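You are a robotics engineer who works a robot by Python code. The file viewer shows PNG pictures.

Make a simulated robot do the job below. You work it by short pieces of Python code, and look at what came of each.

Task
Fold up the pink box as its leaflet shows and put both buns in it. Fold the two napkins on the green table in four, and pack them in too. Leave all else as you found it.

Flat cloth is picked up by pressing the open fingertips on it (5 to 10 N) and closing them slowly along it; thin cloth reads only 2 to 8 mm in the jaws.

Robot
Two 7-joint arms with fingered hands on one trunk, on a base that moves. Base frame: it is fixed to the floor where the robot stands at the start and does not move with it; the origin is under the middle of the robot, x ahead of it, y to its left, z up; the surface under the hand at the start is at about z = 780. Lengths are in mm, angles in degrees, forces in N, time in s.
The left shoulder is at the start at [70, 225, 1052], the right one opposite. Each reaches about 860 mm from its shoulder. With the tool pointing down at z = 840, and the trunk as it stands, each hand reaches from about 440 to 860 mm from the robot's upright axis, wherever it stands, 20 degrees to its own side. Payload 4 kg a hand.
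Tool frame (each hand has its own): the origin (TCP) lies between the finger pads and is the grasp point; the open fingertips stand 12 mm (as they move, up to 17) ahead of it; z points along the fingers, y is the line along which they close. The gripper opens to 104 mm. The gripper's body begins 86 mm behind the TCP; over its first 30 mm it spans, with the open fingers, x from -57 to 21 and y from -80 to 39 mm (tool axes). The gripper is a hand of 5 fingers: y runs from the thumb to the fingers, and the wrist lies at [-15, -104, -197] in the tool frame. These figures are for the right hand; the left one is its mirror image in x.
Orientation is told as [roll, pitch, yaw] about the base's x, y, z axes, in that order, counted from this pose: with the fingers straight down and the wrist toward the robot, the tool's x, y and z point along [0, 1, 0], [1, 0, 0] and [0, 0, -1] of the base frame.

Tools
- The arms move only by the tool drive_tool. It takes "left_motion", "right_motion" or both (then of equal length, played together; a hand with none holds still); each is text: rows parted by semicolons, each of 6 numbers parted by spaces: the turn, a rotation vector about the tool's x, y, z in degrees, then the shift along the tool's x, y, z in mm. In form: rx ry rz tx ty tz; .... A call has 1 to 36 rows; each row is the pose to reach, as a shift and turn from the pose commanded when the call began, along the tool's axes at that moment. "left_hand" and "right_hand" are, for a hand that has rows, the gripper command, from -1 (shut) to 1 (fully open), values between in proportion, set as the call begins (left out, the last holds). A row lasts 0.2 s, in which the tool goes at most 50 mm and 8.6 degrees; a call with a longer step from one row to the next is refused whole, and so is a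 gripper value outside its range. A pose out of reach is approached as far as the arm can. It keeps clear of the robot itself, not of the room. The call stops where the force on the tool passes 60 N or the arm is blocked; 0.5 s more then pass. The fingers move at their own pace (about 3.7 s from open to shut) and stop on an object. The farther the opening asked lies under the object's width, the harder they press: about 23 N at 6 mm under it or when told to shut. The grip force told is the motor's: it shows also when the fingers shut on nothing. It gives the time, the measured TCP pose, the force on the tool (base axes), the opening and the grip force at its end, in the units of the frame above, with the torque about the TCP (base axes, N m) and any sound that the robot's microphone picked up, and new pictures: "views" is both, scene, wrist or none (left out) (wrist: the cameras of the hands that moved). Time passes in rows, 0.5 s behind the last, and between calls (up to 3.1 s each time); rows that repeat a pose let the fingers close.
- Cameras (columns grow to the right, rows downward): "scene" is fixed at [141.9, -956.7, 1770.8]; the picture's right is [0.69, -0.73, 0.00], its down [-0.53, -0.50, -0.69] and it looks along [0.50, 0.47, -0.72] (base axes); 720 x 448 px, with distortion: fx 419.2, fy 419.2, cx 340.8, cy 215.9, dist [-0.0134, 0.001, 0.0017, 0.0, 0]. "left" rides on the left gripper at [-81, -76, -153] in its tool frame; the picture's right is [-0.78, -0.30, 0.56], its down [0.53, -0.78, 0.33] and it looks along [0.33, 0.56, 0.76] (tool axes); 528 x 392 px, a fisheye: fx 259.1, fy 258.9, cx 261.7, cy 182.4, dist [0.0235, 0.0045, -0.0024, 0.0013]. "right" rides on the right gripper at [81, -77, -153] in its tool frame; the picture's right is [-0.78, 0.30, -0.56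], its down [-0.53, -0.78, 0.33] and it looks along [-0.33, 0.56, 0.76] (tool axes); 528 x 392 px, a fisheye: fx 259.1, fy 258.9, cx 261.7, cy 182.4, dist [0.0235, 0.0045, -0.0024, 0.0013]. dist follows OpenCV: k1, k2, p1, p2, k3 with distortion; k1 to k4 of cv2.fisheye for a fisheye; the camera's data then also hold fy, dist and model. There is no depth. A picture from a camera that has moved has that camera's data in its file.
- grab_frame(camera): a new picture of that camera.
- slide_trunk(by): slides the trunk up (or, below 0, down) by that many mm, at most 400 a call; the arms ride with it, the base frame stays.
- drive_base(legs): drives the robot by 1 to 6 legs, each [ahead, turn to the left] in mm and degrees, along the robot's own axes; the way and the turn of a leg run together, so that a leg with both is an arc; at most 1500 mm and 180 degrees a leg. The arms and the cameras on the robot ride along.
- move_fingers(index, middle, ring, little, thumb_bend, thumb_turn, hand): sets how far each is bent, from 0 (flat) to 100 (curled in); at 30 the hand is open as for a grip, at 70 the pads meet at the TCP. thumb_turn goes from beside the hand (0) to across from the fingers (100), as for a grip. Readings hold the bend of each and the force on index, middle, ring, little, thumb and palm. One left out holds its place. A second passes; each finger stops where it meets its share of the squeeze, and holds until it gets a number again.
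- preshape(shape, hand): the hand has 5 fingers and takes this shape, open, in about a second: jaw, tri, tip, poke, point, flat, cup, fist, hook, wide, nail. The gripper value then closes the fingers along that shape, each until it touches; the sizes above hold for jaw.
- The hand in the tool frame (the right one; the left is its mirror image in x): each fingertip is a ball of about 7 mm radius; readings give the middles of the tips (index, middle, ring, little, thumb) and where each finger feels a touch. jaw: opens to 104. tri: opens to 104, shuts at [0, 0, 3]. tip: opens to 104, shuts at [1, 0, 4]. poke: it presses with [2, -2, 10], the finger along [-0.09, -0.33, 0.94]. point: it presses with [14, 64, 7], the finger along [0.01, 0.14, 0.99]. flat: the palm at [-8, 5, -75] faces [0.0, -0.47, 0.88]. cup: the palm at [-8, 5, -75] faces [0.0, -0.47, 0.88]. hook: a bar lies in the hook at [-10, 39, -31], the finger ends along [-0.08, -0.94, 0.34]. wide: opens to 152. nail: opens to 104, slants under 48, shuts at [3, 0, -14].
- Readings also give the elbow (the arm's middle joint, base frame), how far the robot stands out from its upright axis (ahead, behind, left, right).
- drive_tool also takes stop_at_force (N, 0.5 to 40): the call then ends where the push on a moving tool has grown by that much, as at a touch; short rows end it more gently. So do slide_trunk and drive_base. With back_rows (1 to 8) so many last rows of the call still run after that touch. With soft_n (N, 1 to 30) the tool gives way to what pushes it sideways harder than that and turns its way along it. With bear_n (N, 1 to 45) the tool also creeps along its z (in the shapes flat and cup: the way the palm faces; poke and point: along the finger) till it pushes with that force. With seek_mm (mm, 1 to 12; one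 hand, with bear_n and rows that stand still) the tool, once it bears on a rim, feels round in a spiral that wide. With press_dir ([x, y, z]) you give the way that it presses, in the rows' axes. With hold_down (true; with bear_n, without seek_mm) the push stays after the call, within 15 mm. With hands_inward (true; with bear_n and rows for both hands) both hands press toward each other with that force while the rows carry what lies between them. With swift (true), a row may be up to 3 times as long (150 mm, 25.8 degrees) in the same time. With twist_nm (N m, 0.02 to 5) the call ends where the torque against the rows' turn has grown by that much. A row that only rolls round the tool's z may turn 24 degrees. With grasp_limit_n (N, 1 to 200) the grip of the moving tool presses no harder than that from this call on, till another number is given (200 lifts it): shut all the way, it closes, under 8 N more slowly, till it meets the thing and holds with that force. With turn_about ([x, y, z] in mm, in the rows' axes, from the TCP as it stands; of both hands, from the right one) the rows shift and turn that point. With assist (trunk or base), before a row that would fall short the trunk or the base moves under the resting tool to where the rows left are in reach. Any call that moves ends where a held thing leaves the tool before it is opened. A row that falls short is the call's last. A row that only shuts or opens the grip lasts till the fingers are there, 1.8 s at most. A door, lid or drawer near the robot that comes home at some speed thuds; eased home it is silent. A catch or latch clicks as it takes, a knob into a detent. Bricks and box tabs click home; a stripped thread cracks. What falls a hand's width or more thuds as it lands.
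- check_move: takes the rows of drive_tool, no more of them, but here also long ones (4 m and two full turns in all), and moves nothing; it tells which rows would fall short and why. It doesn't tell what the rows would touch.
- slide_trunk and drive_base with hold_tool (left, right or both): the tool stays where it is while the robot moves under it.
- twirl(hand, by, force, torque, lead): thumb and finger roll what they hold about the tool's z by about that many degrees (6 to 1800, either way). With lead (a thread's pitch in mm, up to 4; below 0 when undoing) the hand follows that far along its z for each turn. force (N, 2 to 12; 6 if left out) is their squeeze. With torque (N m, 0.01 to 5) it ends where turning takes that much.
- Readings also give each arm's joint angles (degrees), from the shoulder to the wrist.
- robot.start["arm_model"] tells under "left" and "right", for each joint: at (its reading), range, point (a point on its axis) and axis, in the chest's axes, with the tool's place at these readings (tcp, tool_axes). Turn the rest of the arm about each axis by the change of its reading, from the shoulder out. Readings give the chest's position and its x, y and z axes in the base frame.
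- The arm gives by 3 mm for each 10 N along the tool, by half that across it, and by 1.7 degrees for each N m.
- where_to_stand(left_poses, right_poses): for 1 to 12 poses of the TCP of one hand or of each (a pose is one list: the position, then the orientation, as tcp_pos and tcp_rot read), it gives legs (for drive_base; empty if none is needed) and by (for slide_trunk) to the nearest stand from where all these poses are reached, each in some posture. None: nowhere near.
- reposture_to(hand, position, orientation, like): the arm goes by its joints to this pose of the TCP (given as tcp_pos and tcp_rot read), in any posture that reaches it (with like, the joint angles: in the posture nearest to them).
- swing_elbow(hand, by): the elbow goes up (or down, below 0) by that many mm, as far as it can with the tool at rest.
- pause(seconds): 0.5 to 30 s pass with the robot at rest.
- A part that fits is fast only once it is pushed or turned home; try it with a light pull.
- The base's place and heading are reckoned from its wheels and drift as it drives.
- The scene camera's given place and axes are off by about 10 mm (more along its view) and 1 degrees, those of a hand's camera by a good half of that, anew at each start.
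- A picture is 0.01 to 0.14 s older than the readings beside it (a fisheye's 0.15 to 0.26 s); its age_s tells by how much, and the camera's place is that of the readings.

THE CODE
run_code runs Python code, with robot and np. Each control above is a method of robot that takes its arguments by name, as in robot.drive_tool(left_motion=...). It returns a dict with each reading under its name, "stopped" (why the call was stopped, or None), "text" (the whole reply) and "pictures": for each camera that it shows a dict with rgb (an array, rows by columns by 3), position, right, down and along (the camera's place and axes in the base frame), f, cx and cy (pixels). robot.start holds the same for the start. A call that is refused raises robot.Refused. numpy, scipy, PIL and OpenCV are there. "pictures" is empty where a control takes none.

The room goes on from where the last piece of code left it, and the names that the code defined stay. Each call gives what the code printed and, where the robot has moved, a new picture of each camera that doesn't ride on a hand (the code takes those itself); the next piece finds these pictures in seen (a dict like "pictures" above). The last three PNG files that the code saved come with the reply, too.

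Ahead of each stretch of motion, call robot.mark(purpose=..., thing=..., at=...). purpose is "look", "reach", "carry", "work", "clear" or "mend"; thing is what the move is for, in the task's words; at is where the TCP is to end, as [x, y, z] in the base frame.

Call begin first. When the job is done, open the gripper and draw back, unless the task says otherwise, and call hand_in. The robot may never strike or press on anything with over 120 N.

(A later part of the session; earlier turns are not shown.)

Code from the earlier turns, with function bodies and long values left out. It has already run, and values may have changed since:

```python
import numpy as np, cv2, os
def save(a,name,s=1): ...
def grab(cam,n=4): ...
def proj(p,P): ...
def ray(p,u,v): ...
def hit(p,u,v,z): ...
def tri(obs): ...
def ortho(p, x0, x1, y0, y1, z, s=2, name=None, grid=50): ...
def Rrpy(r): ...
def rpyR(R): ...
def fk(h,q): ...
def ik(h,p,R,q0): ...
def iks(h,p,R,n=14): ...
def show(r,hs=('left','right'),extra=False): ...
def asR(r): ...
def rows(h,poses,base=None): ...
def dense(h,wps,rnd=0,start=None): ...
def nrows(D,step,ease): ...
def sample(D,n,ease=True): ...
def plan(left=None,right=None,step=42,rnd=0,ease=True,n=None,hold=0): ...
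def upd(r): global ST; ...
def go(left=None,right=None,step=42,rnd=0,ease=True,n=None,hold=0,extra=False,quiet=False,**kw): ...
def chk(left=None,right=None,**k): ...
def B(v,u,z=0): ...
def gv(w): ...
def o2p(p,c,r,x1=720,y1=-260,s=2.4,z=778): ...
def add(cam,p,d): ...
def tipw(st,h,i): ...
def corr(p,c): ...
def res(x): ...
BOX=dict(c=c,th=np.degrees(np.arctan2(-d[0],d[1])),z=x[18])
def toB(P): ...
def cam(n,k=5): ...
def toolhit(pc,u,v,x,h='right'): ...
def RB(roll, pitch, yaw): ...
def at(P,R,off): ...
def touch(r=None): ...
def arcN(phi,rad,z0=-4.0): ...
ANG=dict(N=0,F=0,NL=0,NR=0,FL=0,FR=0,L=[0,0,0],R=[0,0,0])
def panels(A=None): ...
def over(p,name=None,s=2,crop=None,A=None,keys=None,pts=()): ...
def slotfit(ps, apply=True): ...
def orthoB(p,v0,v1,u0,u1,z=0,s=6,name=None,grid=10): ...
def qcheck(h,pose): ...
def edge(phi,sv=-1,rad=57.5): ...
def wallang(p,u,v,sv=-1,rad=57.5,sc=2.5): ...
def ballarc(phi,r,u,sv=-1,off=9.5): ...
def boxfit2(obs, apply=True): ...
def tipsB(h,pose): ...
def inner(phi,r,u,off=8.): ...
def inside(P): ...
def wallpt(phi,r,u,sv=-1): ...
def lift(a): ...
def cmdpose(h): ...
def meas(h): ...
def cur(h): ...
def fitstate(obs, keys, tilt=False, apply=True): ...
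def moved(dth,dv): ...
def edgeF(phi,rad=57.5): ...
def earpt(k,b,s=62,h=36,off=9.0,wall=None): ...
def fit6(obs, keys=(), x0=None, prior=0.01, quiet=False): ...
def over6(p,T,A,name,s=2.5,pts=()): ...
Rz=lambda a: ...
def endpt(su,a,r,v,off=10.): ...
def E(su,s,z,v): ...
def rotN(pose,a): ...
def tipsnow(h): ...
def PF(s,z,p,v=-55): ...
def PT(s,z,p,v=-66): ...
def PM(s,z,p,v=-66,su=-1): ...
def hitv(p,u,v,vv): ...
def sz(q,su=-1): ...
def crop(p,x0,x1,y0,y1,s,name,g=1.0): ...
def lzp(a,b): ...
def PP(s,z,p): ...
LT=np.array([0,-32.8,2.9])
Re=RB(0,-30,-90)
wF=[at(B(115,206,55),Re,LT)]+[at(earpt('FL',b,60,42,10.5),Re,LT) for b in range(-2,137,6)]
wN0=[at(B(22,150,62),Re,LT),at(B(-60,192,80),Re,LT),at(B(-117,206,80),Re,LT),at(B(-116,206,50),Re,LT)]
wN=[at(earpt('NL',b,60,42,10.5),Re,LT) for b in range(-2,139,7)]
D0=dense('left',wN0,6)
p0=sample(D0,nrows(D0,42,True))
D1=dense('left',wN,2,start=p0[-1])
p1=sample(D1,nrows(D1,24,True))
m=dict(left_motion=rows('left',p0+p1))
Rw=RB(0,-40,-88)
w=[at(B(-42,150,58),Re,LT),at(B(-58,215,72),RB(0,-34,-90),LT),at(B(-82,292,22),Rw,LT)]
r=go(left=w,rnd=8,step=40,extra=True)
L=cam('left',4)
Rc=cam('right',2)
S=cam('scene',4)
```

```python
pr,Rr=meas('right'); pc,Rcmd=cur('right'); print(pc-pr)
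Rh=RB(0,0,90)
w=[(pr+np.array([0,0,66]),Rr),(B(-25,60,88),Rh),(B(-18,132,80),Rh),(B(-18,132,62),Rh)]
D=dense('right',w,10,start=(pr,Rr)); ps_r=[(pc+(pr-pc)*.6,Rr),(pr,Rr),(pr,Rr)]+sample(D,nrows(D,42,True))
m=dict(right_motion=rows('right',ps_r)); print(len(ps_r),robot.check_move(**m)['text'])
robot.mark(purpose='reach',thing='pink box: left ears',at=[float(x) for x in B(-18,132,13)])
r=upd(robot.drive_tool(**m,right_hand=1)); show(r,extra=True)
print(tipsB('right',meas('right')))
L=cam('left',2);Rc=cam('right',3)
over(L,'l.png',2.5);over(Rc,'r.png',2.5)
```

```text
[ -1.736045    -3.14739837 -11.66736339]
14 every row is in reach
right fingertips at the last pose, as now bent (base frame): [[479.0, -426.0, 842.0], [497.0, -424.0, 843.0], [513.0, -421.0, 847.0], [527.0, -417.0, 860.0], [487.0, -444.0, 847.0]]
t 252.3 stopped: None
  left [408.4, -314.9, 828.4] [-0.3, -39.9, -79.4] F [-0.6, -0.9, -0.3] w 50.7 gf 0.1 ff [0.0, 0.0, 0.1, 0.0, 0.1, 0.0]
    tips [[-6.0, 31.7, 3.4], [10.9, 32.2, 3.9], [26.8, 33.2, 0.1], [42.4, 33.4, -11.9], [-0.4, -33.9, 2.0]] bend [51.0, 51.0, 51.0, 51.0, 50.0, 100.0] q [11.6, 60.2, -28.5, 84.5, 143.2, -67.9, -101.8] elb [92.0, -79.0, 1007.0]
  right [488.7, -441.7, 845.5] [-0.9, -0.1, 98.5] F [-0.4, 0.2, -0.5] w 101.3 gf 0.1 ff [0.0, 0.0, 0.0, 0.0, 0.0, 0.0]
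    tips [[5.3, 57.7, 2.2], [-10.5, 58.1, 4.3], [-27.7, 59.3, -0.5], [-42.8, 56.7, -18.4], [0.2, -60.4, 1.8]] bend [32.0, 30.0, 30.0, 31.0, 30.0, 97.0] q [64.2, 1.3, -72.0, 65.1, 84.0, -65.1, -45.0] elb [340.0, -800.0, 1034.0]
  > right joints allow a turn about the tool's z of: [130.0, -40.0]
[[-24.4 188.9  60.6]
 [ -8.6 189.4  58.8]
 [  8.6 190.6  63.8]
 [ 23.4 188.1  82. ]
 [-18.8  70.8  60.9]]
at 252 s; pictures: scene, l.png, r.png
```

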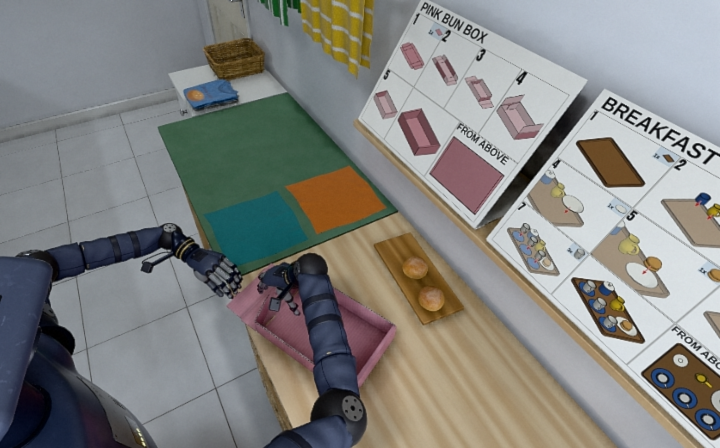

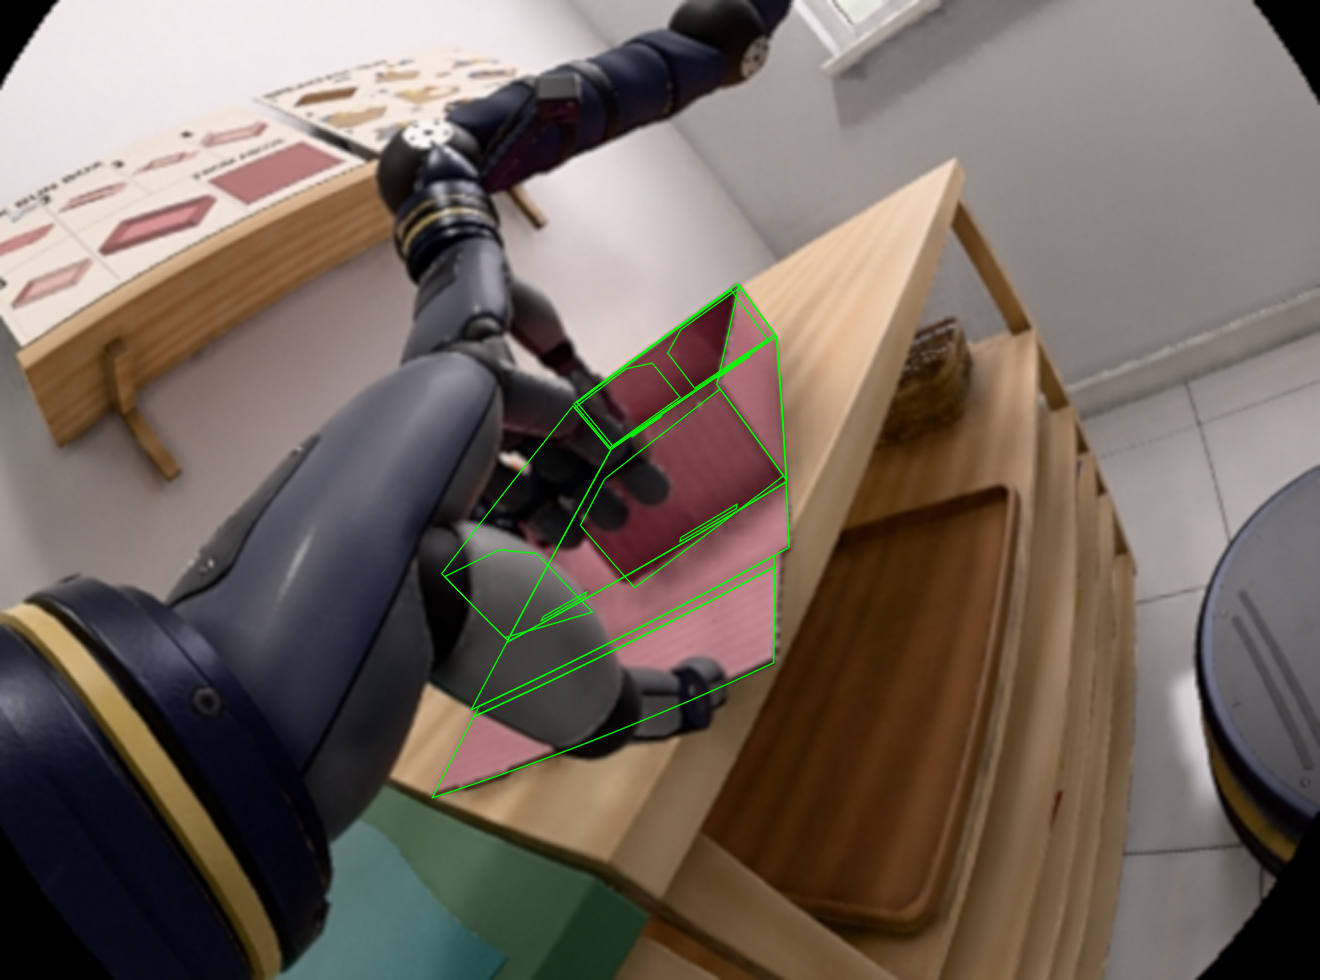

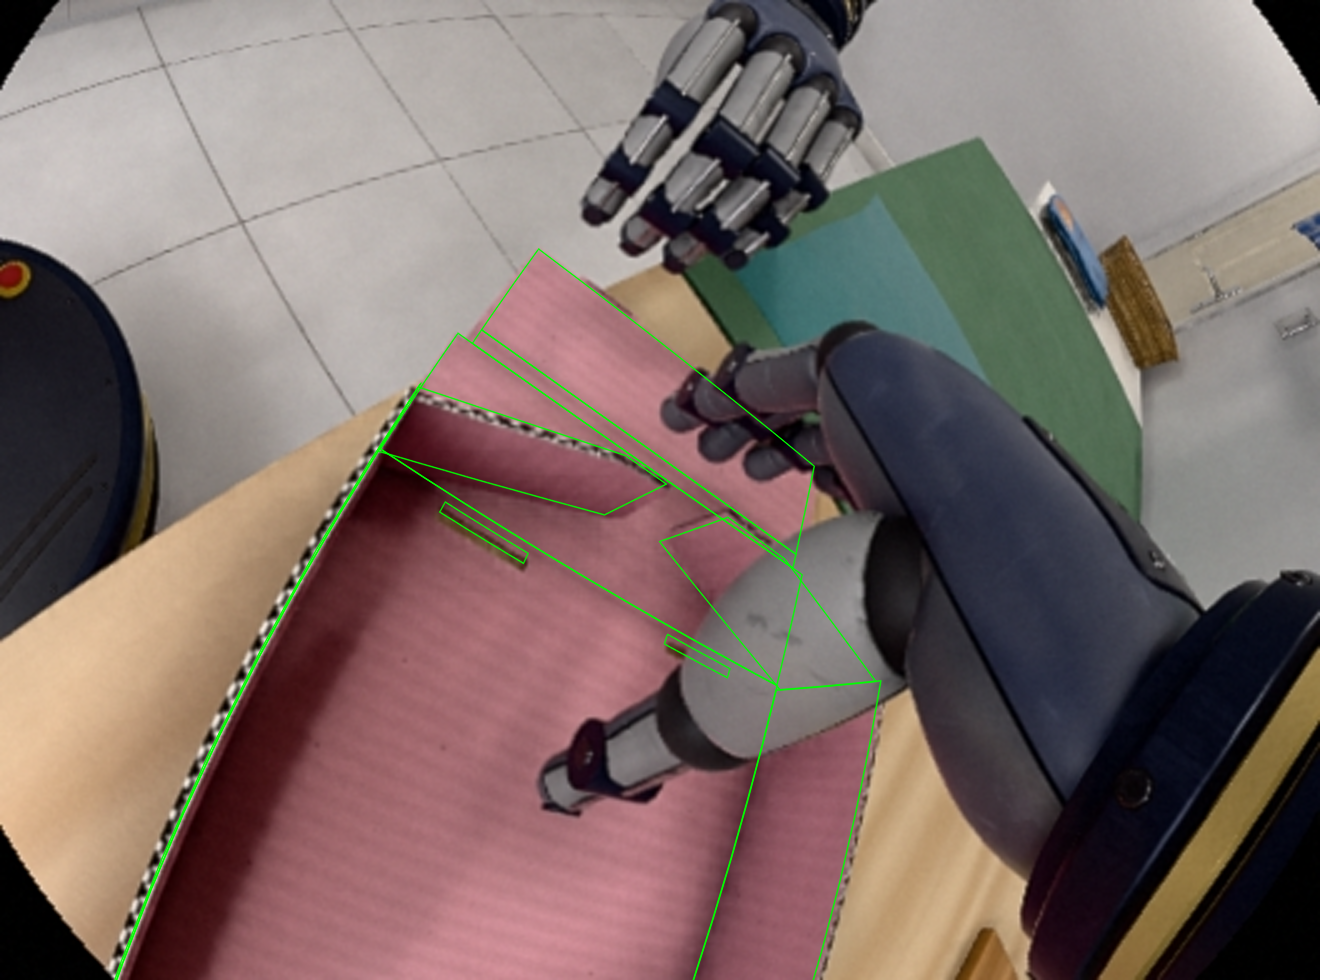

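```python
w=[(B(-18,134,40),Rh),(B(-18,134,13.5),Rh)]
r=go(right=w,n=4,extra=False); touch()
if not r['stopped']:
    r=upd(robot.drive_tool(right_motion='0 0 0 0 0 0;0 0 0 0 0 0',bear_n=6)); show(r,['right']); touch()
    p0,R0=cur('right'); U=B(0,1)-B(0,0)
    ps=[(p0-U*40.5*min(1,(i+1)/15),R0) for i in range(16)]
    robot.mark(purpose='work',thing='pink box: left ears in',at=[float(x) for x in B(-18,93.5,12)])
    r=upd(robot.drive_tool(right_motion=rows('right',ps),right_hand=gv(20),bear_n=6)); show(r,['right'],extra=True); touch()
print(tipsB('right',meas('right')))
L=cam('left',2);Rc=cam('right',3)
ANG['NL']=ANG['FL']=120
over(L,'l.png',2.5);over(Rc,'r.png',2.5)
```

```text
t 253.5 stopped: None
  right [488.4, -438.2, 796.6] [-0.3, -0.2, 98.1] F [1.5, 0.9, 0.5] w 101.3 gf 0.1 ff [0.1, 0.0, 0.1, 0.1, 0.0, 0.0]
  > right joints allow a turn about the tool's z of: [120.0, -30.0]
[]
t 254.4 stopped: None
  right [488.9, -438.1, 794.3] [-0.1, -0.5, 98.0] F [-0.6, -0.6, 4.4] w 100.0 gf 0.1 ff [0.0, 3.5, 0.1, 0.2, 0.1, 0.1]
  > right joints allow a turn about the tool's z of: [120.0, -30.0]
['right_touch: [-, [-9.7, 61.6, 10.6], -, -, -]']
t 258.1 stopped: None
  right [494.1, -476.9, 793.8] [0.0, -0.3, 98.0] F [0.5, 4.9, 6.9] w 24.1 gf 13.0 ff [1.8, 3.1, 0.2, 0.0, 4.9, 0.0]
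    tips [[6.8, 11.2, 2.8], [-10.6, 14.6, 1.8], [-29.1, 13.6, 0.6], [-42.8, 14.8, -12.4], [1.3, -14.6, 0.6]] bend [68.0, 65.0, 66.0, 66.0, 59.0, 100.0] q [59.0, 4.5, -71.0, 62.8, 84.0, -63.4, -51.8] elb [326.0, -818.0, 1008.0]
  > right joints allow a turn about the tool's z of: [130.0, -40.0]
['right_touch: [[8.3, 10.9, 10.4], [-13.6, 12.9, 9.3], -, -, [3.9, -17.6, 10.7]]']
[[-25.3 106.8   8.3]
 [ -7.9 110.2   9.4]
 [ 10.6 109.1  10.6]
 [ 24.3 110.2  23.6]
 [-19.9  81.   10.4]]
at 258 s; pictures: scene, l.png, r.png
```

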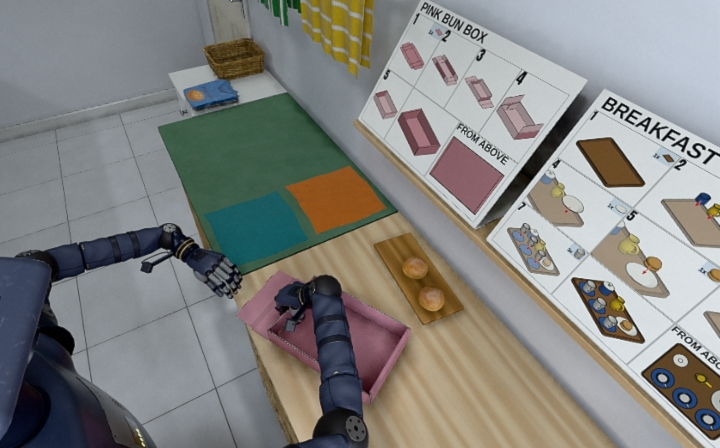

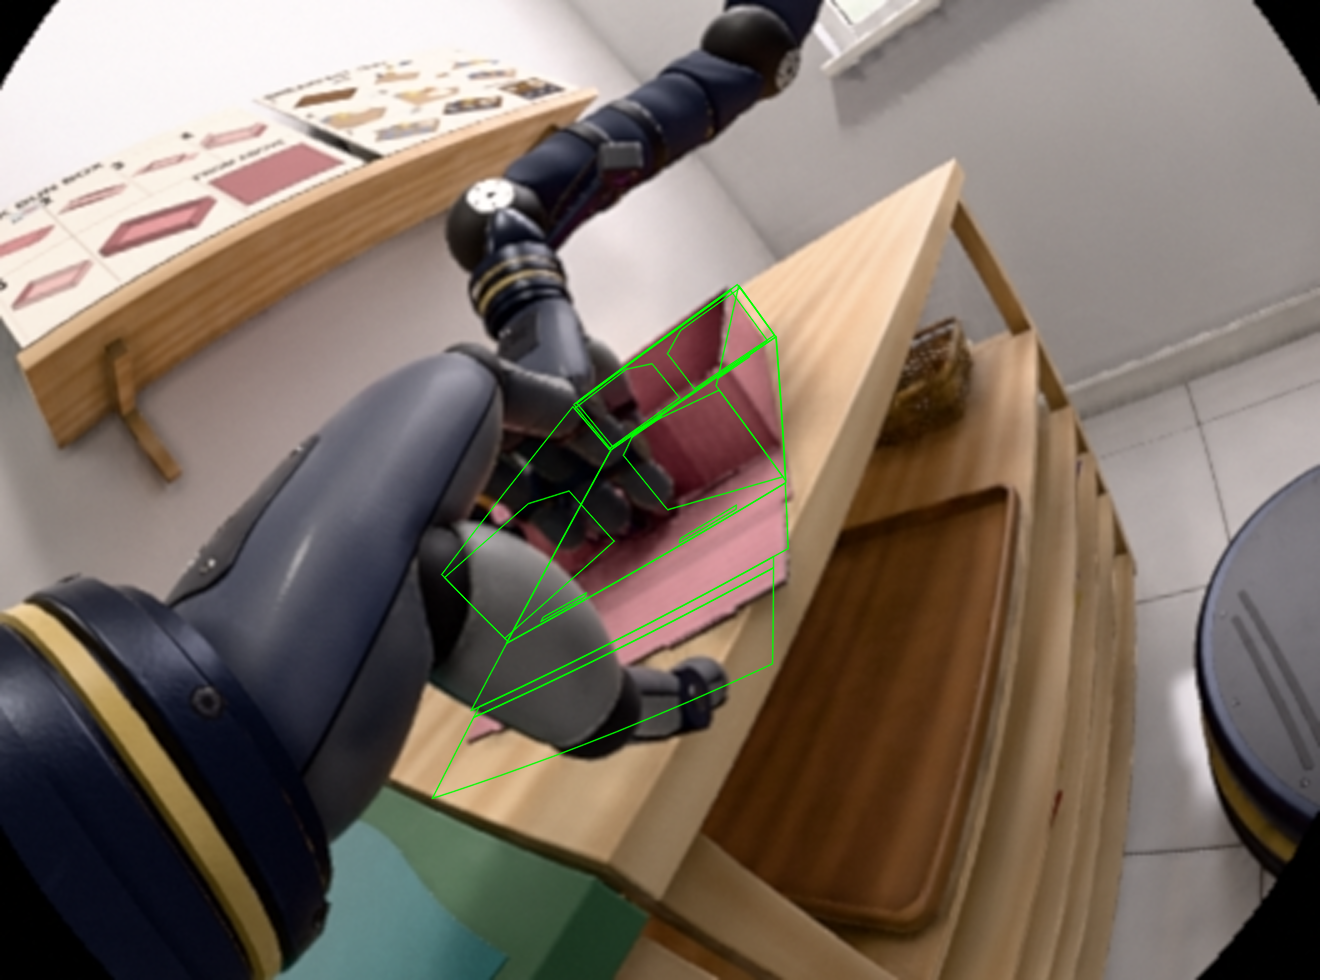

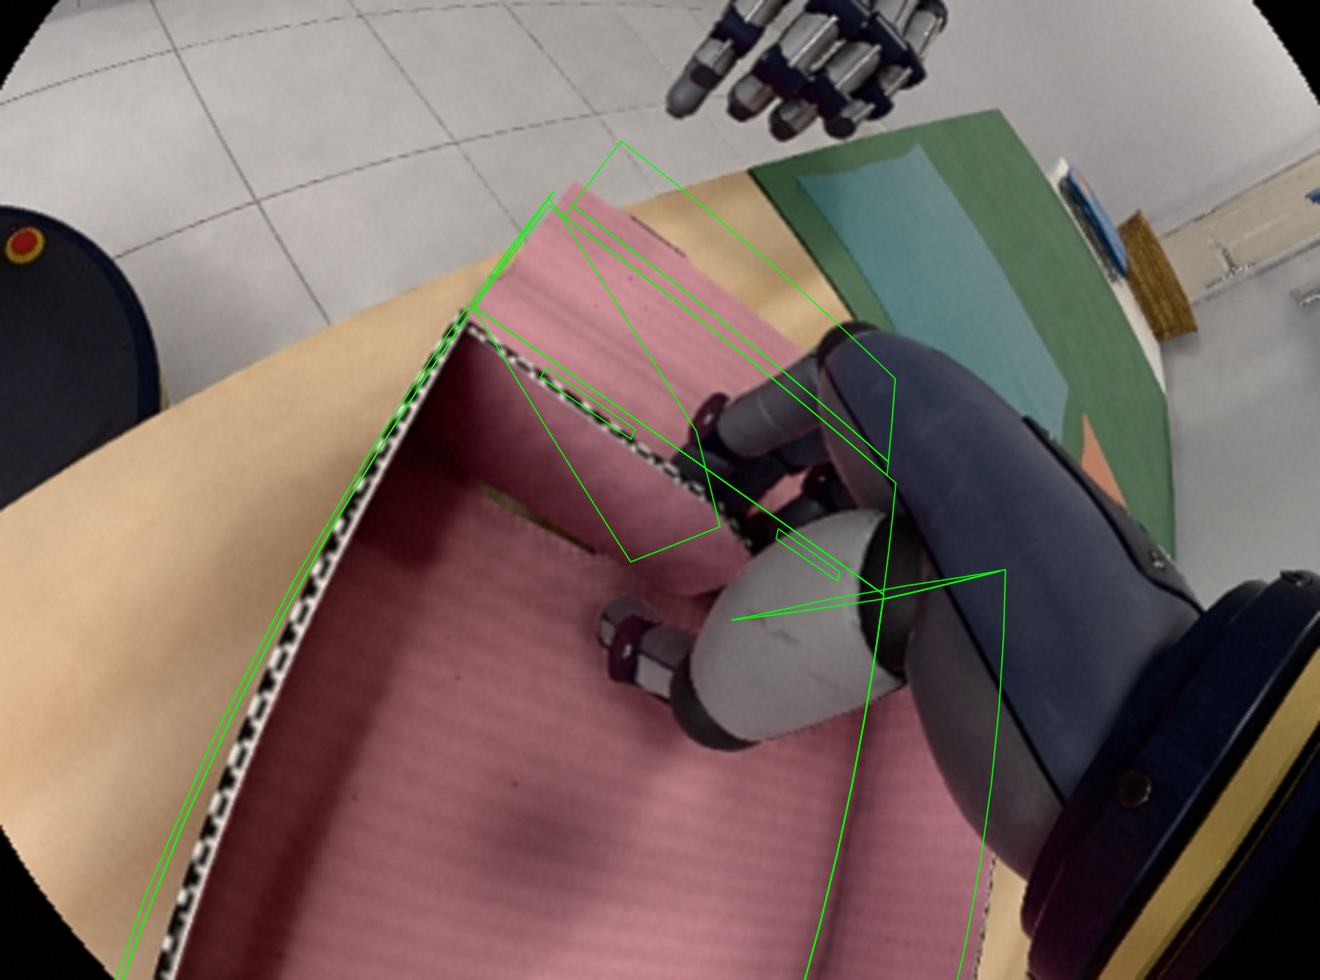

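```python
BOX['c']=B(0,-42)[:2]; ANG['NL']=ANG['FL']=90
fitstate([(Rc,466,327,'N',1),(Rc,577,183,'L2',3),(L,786,581,'L2',3),(L,470,741,'L2',2),(Rc,205,760,'N',(1,2)),(Rc,985,900,'F',(1,2)),(L,727,289,'N',2),(Rc,752,545,'NL',3)],['NL'])
S=cam('scene',4)
over(L,'l.png',2.5);over(Rc,'r.png',2.5);over(S,'s.png',6,crop=(210,430,240,420))
print(inside(B(-91,269.5)),tipsB('right',meas('right')),tipsB('left',meas('left')))
```

```text
[ 536.1 -608.5   10.1] {'NL': 92.0} [-0.8 -8.6 -1.  -0.1 -1.1 -0.7 -1.5 -0.9  5.3 -3.1  2.1 -2.3  0.7  0.1]
-16.3 [[-24.7 148.4   8.3]
 [ -7.2 151.1   9.4]
 [ 11.3 149.4  10.6]
 [ 25.  150.1  23.6]
 [-20.1 122.4  10.4]] [[-80.5 285.   63.7]
 [-63.6 284.4  63.6]
 [-47.7 286.2  67.1]
 [-32.2 293.8  76.4]
 [-75.4 336.2  22.7]]
at 258 s; pictures: l.png, r.png, s.png
```

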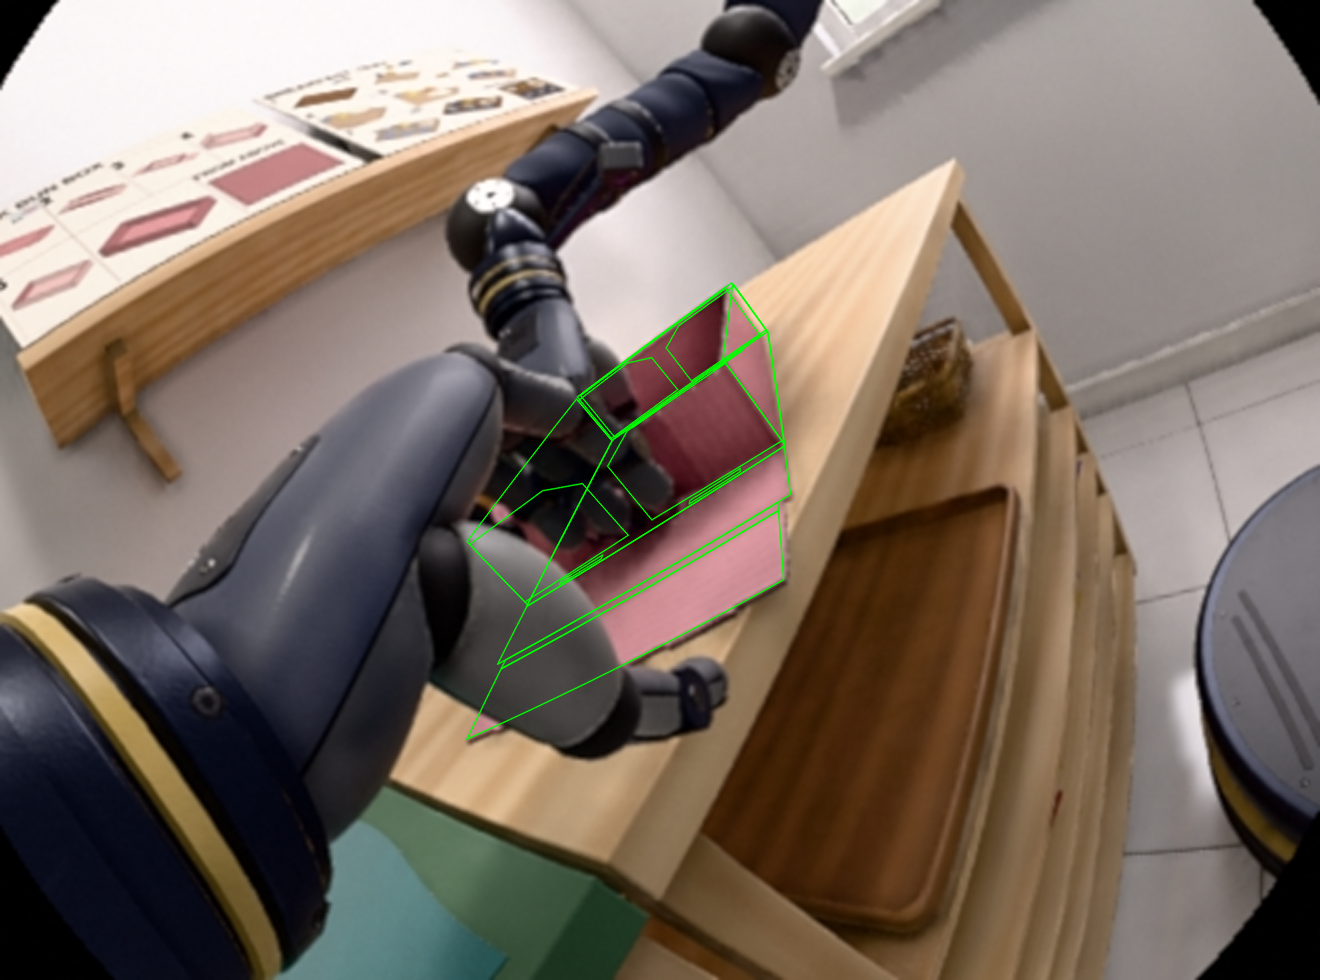

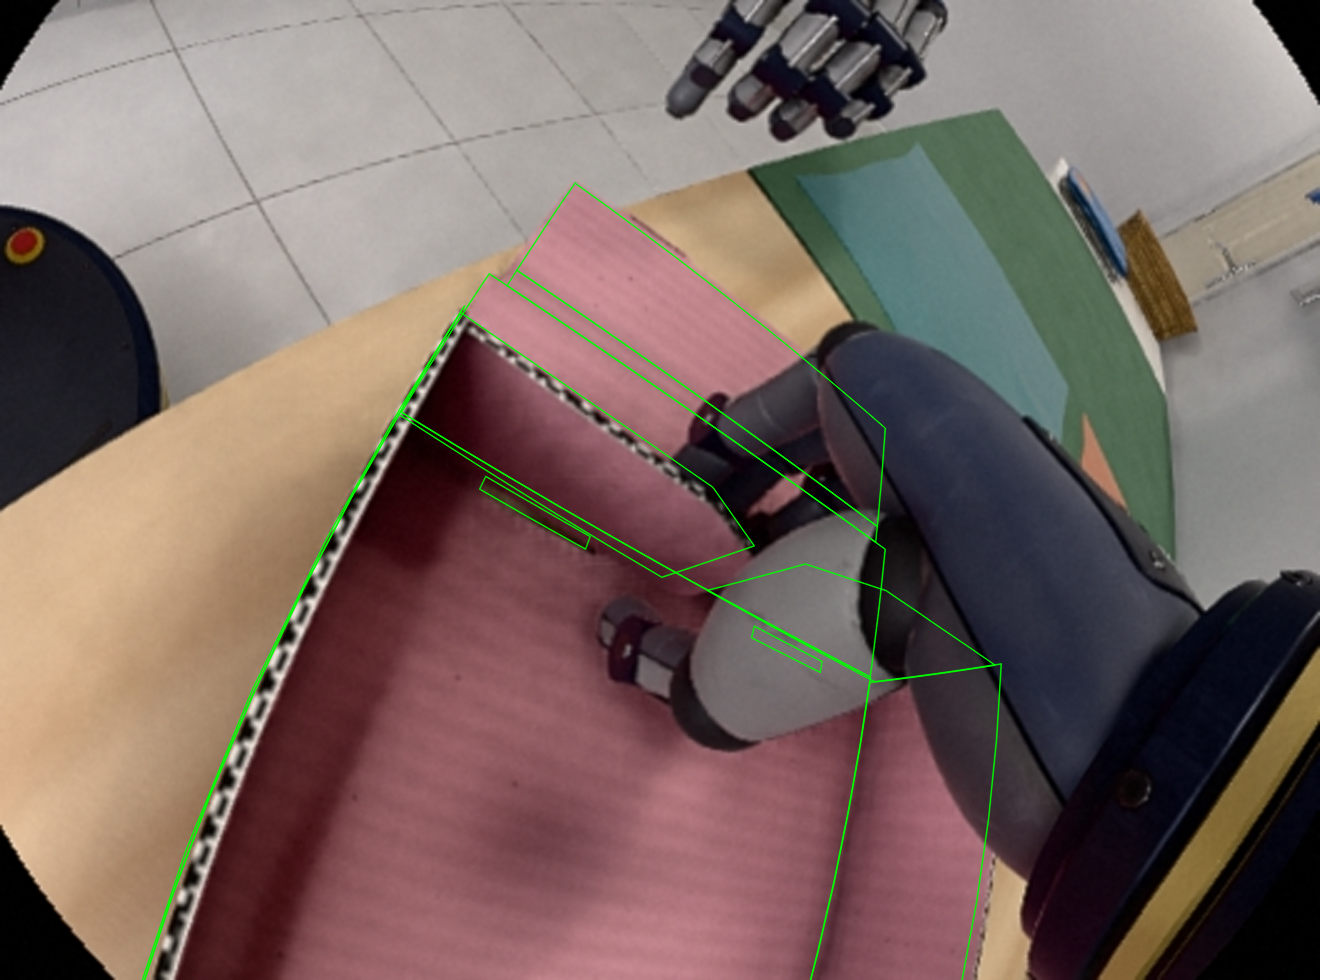

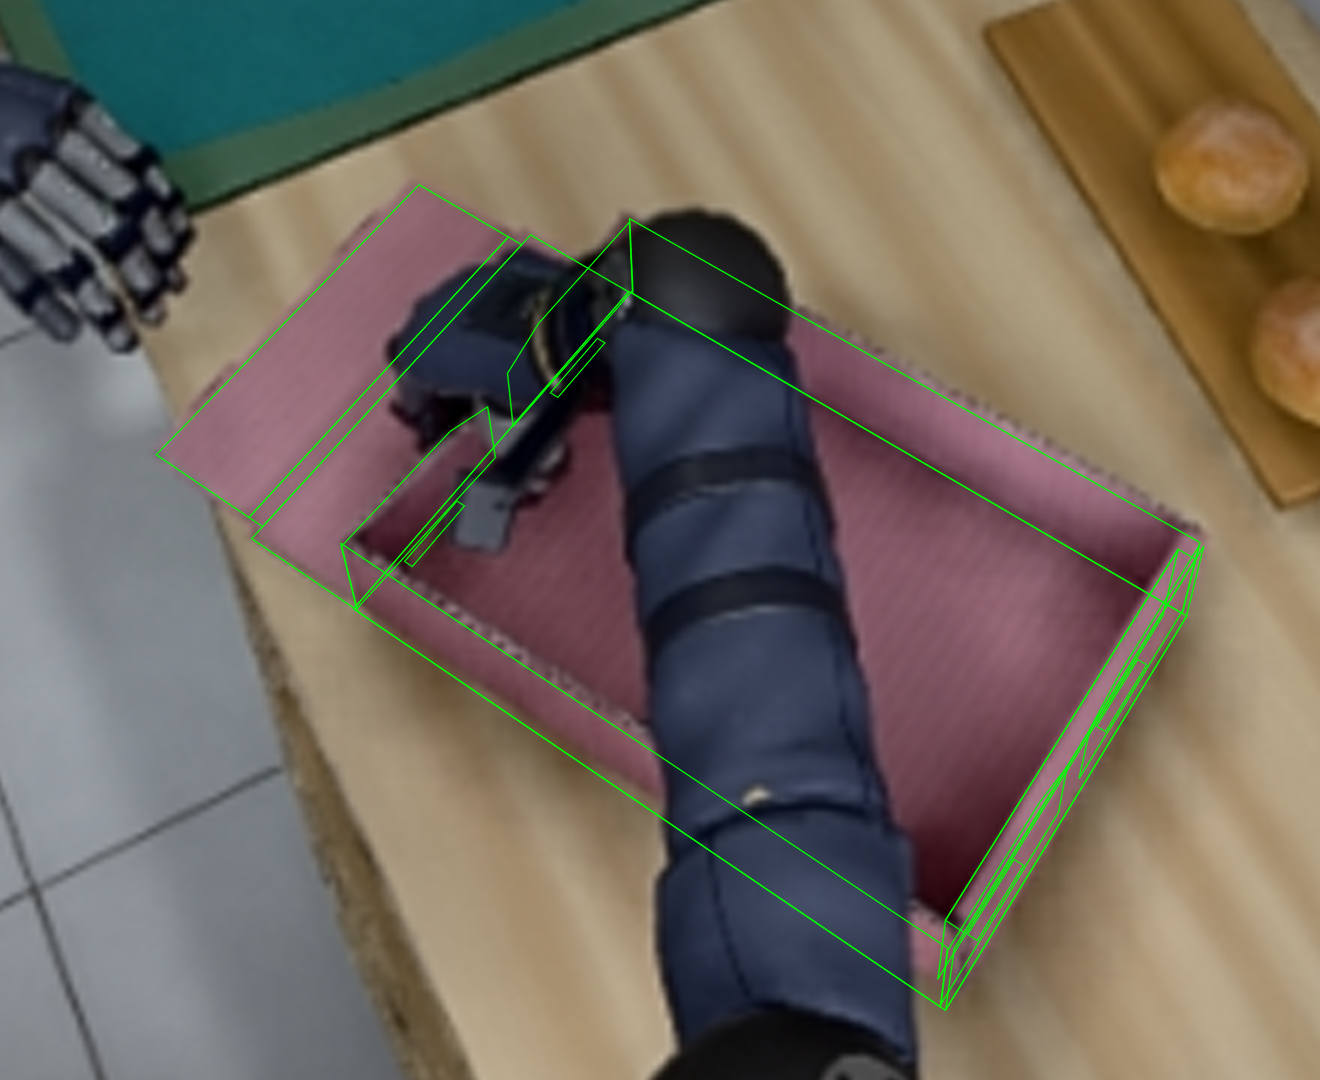

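```python
BOX['c']=B(0.5,-1.5)[:2]; BOX['th']=10.4
LF=np.array([10.9,32.2,3.9]); LT=np.array([-0.4,-33.6,2.3])
Rd=RB(0,-38,-62)
w=[at(B(-55,252,30),Rd,LF),at(B(-55,250,4.5),Rd,LF)]
for x in w: 
    T=tipsB('left',x); print(T.tolist(),[inside(B(*t)) for t in T])
# thenar and hand body corners
x=w[-1]
for q in ((5,-55,-65),(57,-20,-86),(57,39,-86),(57,-80,-116),(-21,-80,-116),(15,-104,-197),(-81,-76,-153)):
    P=x[0]+x[1]@np.array(q,float); print(q,toB(P).round(0),inside(P))
chk(left=w,rnd=5)
```

```text
[[-70.3, 244.7, 30.1], [-55.0, 252.0, 30.0], [-41.7, 260.8, 33.6], [-31.3, 274.5, 43.2], [-90.0, 293.7, -9.2]] [13.6, 23.8, 31.6, 34.5, -26.4]
[[-70.3, 242.7, 4.6], [-55.0, 250.0, 4.5], [-41.7, 258.8, 8.1], [-31.3, 272.5, 17.7], [-90.0, 291.7, -34.7]] [14.5, 24.7, 32.5, 35.4, -25.5]
(5, -55, -65) [-112.  345.    5.] -70.1
(57, -20, -86) [-60. 357.  43.] -28.5
(57, 39, -86) [-38. 316.  80.] 9.8
(57, -80, -116) [-90. 415.  30.] -82.6
(-21, -80, -116) [-159.  378.   30.] -126.9
(15, -104, -197) [-160.  456.   79.] -163.1
(-81, -76, -153) [-222.  367.   62.] -177.1
every row is in reach
left fingertips at the last pose, as now bent (base frame): [[422.0, -384.0, 787.0], [436.0, -373.0, 787.0], [447.0, -362.0, 791.0], [456.0, -347.0, 801.0], [395.0, -340.0, 748.0]]
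at 258 s; pictures: scene
```

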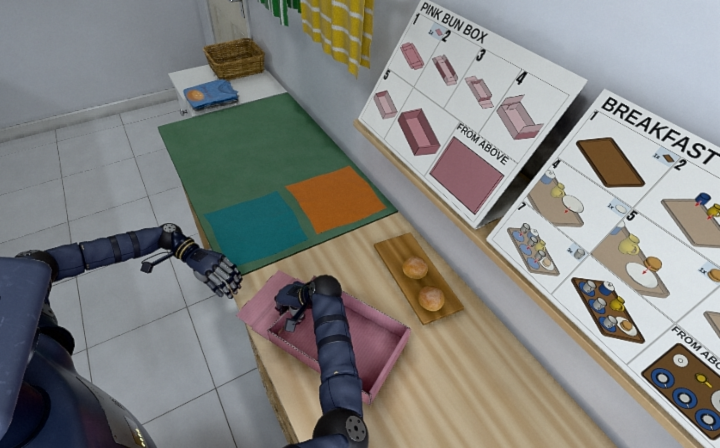

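```python
w=[at(B(-50,252,30),Rd,LF),at(B(-48,250,4.5),Rd,LF)]
m=plan(left=w,rnd=5,step=30); n=m['left_motion'].count(';')+1
m['right_motion']=';'.join(['0 0 0 0 0 0']*n)
robot.mark(purpose='mend',thing='pink box: hold the left flap',at=[float(x) for x in w[-1][0]])
r=upd(robot.drive_tool(**m,right_hand=gv(28))); show(r,extra=True); touch()
print(tipsB('right',meas('right')),tipsB('left',meas('left')))
```

```text
t 260.6 stopped: None
  left [418.5, -357.3, 772.3] [-0.1, -38.2, -51.6] F [-2.5, -2.8, 7.3] w 51.3 gf 0.1 ff [0.8, 4.4, 0.1, 0.0, 0.0, 0.1]
    tips [[-6.0, 31.7, 3.4], [10.4, 33.4, 3.1], [26.8, 33.2, 0.1], [42.4, 33.4, -11.9], [-0.4, -33.9, 2.0]] bend [51.0, 50.0, 51.0, 51.0, 50.0, 100.0] q [-8.8, 53.6, -19.9, 99.7, 138.6, -30.0, -100.4] elb [27.0, -98.9, 971.0]
  right [494.2, -477.0, 793.9] [-0.1, -0.3, 98.1] F [0.7, 1.9, -1.5] w 27.2 gf 0.0 ff [0.2, 0.0, 0.1, 0.1, 0.1, 0.0]
    tips [[6.0, 12.5, 1.9], [-11.4, 17.7, 2.9], [-28.5, 16.6, 0.9], [-43.4, 18.8, -11.9], [2.1, -12.1, -0.9]] bend [70.0, 63.0, 62.0, 63.0, 59.0, 100.0] q [59.0, 4.5, -71.0, 62.7, 83.9, -63.4, -51.9] elb [326.0, -818.0, 1008.0]
  > left joints allow a turn about the tool's z of: [250.0, -80.0]
  > right joints allow a turn about the tool's z of: [130.0, -40.0]
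['left_touch: [[-5.5, 29.3, 8.3], [13.9, 31.7, 11.0], -, -, -]']
[[-23.5 151.1   9.3]
 [ -5.9 155.6   8.4]
 [ 11.2 153.8  10.4]
 [ 26.1 155.4  23.3]
 [-20.5 126.4  12. ]] [[-63.4 243.1   6.5]
 [-48.4 249.8   7.8]
 [-34.9 259.3  10. ]
 [-24.5 273.   19.5]
 [-83.1 292.  -32.9]]
at 261 s; pictures: scene
```

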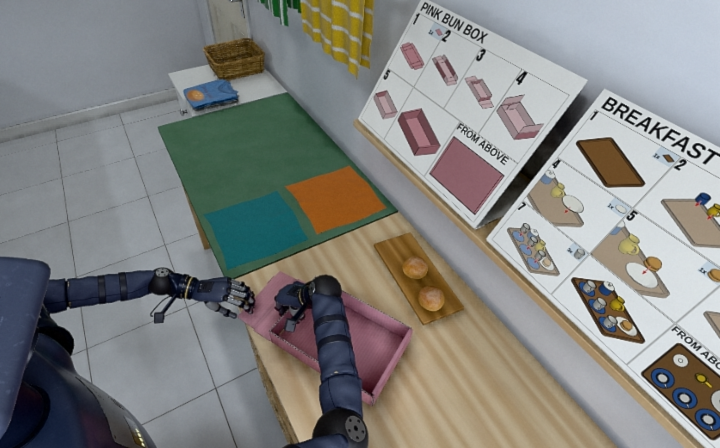

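```python
Rd2=RB(0,-50,-58); U=B(0,1)-B(0,0)
P0=B(-48,250,3.5)
pl=[at(P0+U*d,RB(0,p,y),LF) for d,p,y in ((0,-43,-60.5),(0,-48,-59),(3,-50,-58),(10,-50,-58),(19,-50,-58),(28,-50,-58),(36,-50,-58),(42,-50,-58),(44,-50,-58))]
print([inside(x[0]+x[1]@LT) for x in pl])
pr,Rr=meas('right'); prr=[(pr+np.array([0,0,min(4.5,2.5*(i+1))]),Rr) for i in range(len(pl))]
m=dict(left_motion=rows('left',pl,base=w[-1]),right_motion=rows('right',prr)); print(robot.check_move(**m)['text'])
robot.mark(purpose='work',thing='pink box: left ears in',at=[float(x) for x in pl[-1][0]])
r=upd(robot.drive_tool(**m)); show(r,extra=True); touch()
BOX['c']=B(0,44)[:2]; ANG['NL']=ANG['FL']=120
L=cam('left',2);Rc=cam('right',3)
over(L,'l.png',2.5);over(Rc,'r.png',2.5)
```

```text
[-16.4, -13.5, -13.6, -16.9, -21.0, -25.1, -28.8, -31.6, -32.5]
every row is in reach
left fingertips at the last pose, as now bent (base frame): [[422.0, -340.0, 786.0], [435.0, -329.0, 788.0], [445.0, -316.0, 790.0], [451.0, -299.0, 798.0], [398.0, -305.0, 737.0]]
right fingertips at the last pose, as now bent (base frame): [[487.0, -466.0, 797.0], [503.0, -458.0, 797.0], [520.0, -456.0, 798.0], [534.0, -452.0, 811.0], [494.0, -489.0, 800.0]]
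t 262.8 stopped: None
  left [412.6, -320.8, 766.1] [0.2, -50.4, -47.8] F [0.9, -7.8, 8.7] w 51.3 gf 0.1 ff [2.1, 4.9, 0.0, 0.0, 0.0, 0.0]
    tips [[-6.0, 33.5, 4.1], [11.5, 34.5, 4.2], [26.8, 33.2, 0.1], [42.4, 33.4, -11.9], [-0.4, -33.9, 2.0]] bend [50.0, 50.0, 51.0, 51.0, 50.0, 100.0] q [-16.6, 38.5, -1.3, 90.1, 140.8, -47.9, -111.3] elb [-15.0, -156.0, 918.0]
  right [494.0, -477.6, 799.5] [-0.1, -0.3, 98.1] F [0.2, 0.4, -2.4] w 27.2 gf 0.0 ff [0.3, 0.0, 0.0, 0.3, 0.1, 0.0]
    tips [[6.0, 12.5, 1.9], [-11.4, 17.7, 2.9], [-28.5, 16.6, 0.9], [-43.4, 18.8, -11.9], [2.1, -12.1, -0.9]] bend [69.0, 63.0, 62.0, 62.0, 59.0, 100.0] q [59.4, 4.8, -70.8, 63.7, 83.9, -63.9, -51.1] elb [327.0, -820.0, 1009.0]
  > left joints allow a turn about the tool's z of: [130.0, -100.0]
  > right joints allow a turn about the tool's z of: [130.0, -40.0]
['left_touch: [[-6.6, 28.7, 7.7], [13.1, 32.0, 10.3], -, -, -]']
at 263 s; pictures: scene, l.png, r.png
```

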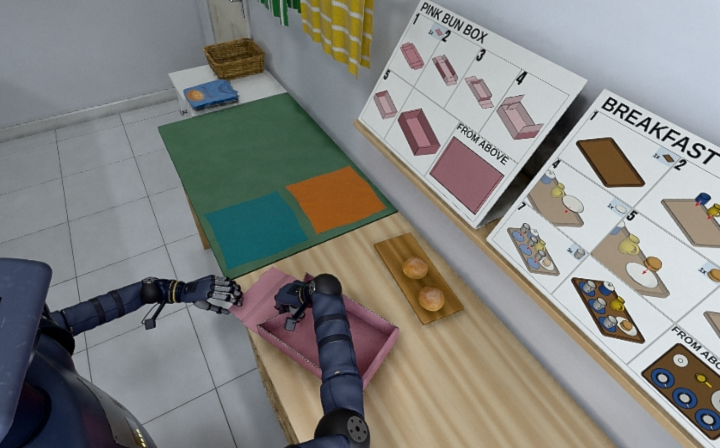

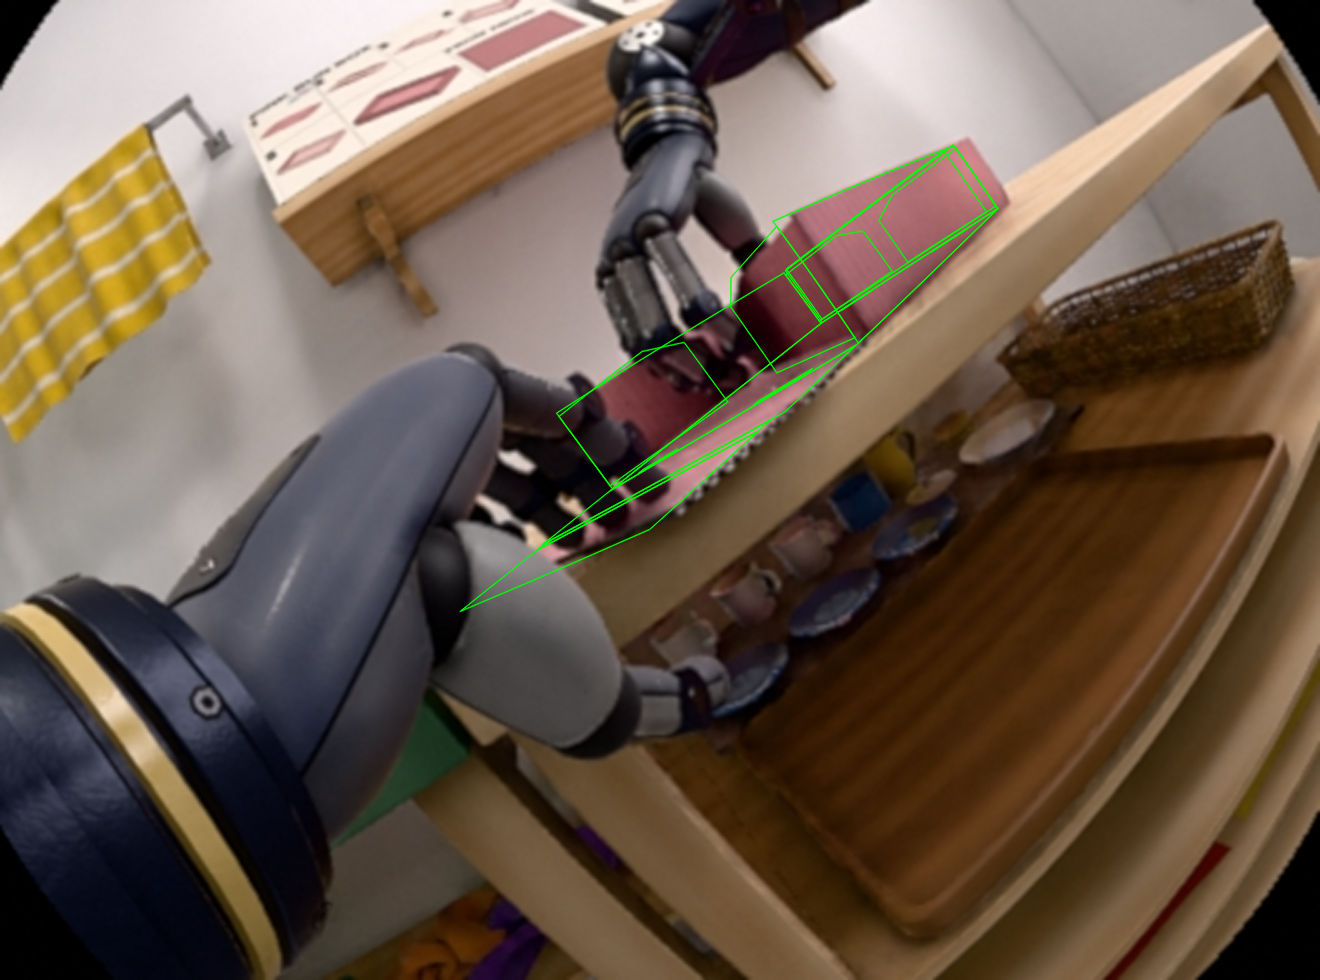

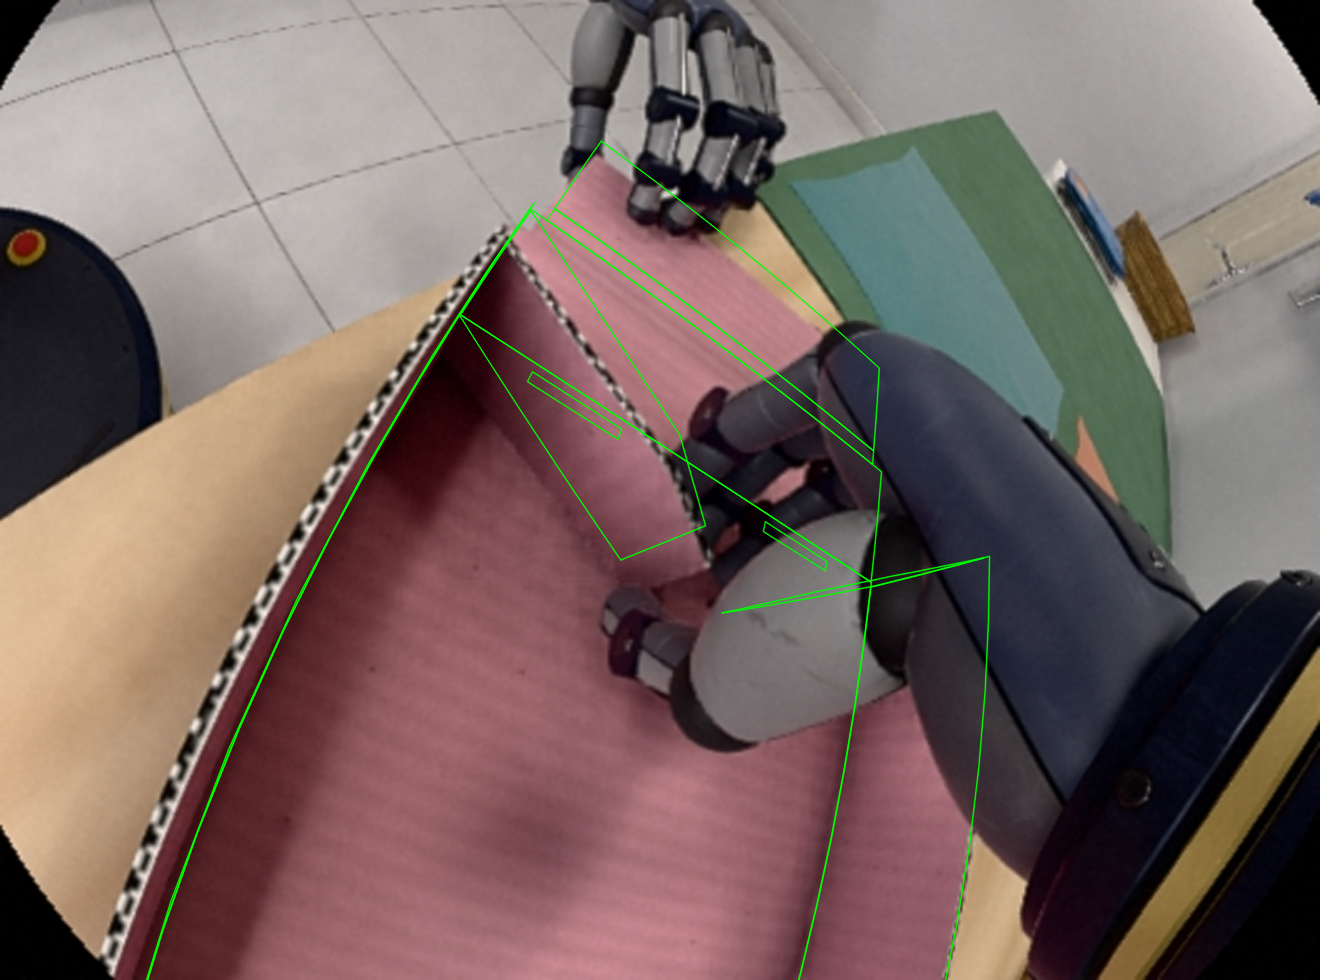

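```python
ANG['NL']=116
fitstate([(Rc,508,234,'N',1),(Rc,595,157,'L2',3),(Rc,205,720,'N',(1,2)),(Rc,960,900,'F',(1,2)),(L,793,212,'N',1),(L,966,139,'N',2),(L,1008,203,'N',3),(Rc,708,563,'NL',3),(Rc,780,300,'L2',(2,3))],['NL'])
T=tipsB('right',meas('right')); print(T,inside(B(-91,269.5)))
pr,Rr=meas('right'); q=toB(pr); print(q)
du=(147.5-36)-T[1,1]; dv=-18-q[0]; print(du,dv)
tgt=B(q[0]+dv,q[1]+du,11.5)
robot.mark(purpose='work',thing='pink box: hold it down',at=[float(x) for x in tgt])
r=go(right=[(B(q[0]+dv,q[1]+du,15),RB(0,0,90)),(tgt,RB(0,0,90))],n=3)
if not r['stopped']:
    r=upd(robot.drive_tool(right_motion='0 0 0 0 0 0;0 0 0 0 0 0;0 0 0 0 0 0',bear_n=16,hold_down=True)); show(r,extra=True); touch()
print(tipsB('right',meas('right')))
L=cam('left',2);Rc=cam('right',3)
ANG['NL']=ANG['FL']=122
over(L,'l.png',2.5);over(Rc,'r.png',2.5)
```

```text
[ 527.4 -583.8    8.9] {'NL': 114.8} [-0.3 -0.  -0.2  0.9  2.8 -1.8 -1.   0.1 -0.  -0.5  0.3 -1.3 -2.  -1.4
  2.3]
[[-22.3 122.7  14.9]
 [ -4.9 127.6  14. ]
 [ 12.2 126.3  16. ]
 [ 27.1 128.2  28.9]
 [-18.8  98.   17.6]] -27.7
[-16.51526896 110.0764746   16.78695685]
-16.099999999999994 -1.4847310439277557
t 264.6 stopped: None
  right [495.1, -493.5, 793.9] [-0.1, 0.1, 98.9] F [0.9, 4.2, -1.2] w 27.2 gf 0.1 ff [0.2, 0.1, 0.0, 0.3, 0.0, 0.0]
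  > right joints allow a turn about the tool's z of: [140.0, -40.0]
t 265.7 stopped: None
  left [412.5, -320.8, 767.3] [0.5, -50.5, -47.8] F [2.0, -3.9, 8.1] w 49.6 gf 0.0 ff [1.7, 5.5, 0.0, 0.1, 0.0, 0.0]
    tips [[-4.9, 32.0, 4.4], [10.8, 31.7, 3.9], [26.8, 33.2, 0.1], [42.4, 33.4, -11.9], [-0.4, -33.9, 2.0]] bend [51.0, 51.0, 51.0, 51.0, 50.0, 100.0] q [-16.5, 38.5, -1.3, 90.0, 140.8, -47.8, -111.3] elb [-14.0, -156.0, 918.0]
  right [494.5, -490.3, 792.4] [-0.3, -0.5, 99.0] F [-0.8, 0.1, 16.1] w 26.2 gf 0.1 ff [8.2, 5.7, 0.1, 0.3, 2.5, 0.1]
    tips [[6.2, 8.9, 1.2], [-11.4, 15.6, 1.1], [-28.5, 16.6, 0.9], [-41.7, 19.7, -11.6], [1.9, -12.7, -1.3]] bend [71.0, 66.0, 62.0, 62.0, 59.0, 100.0] q [58.5, 6.1, -70.2, 63.6, 84.5, -64.2, -53.8] elb [324.0, -827.0, 1005.0]
  > right joints allow a turn about the tool's z of: [130.0, -40.0]
['left_touch: [[-4.7, 27.4, 7.8], [12.2, 29.9, 11.2], -, -, -]', 'right_touch: [[8.4, 8.1, 8.1], [-7.2, 12.0, 8.2], -, -, [6.0, -13.8, 8.9]]']
[[-24.2 106.4   8.5]
 [ -6.6 113.1   8.8]
 [ 10.5 114.1   9.1]
 [ 23.6 117.1  21.7]
 [-19.9  84.7  10.9]]
at 266 s; pictures: scene, l.png, r.png
```

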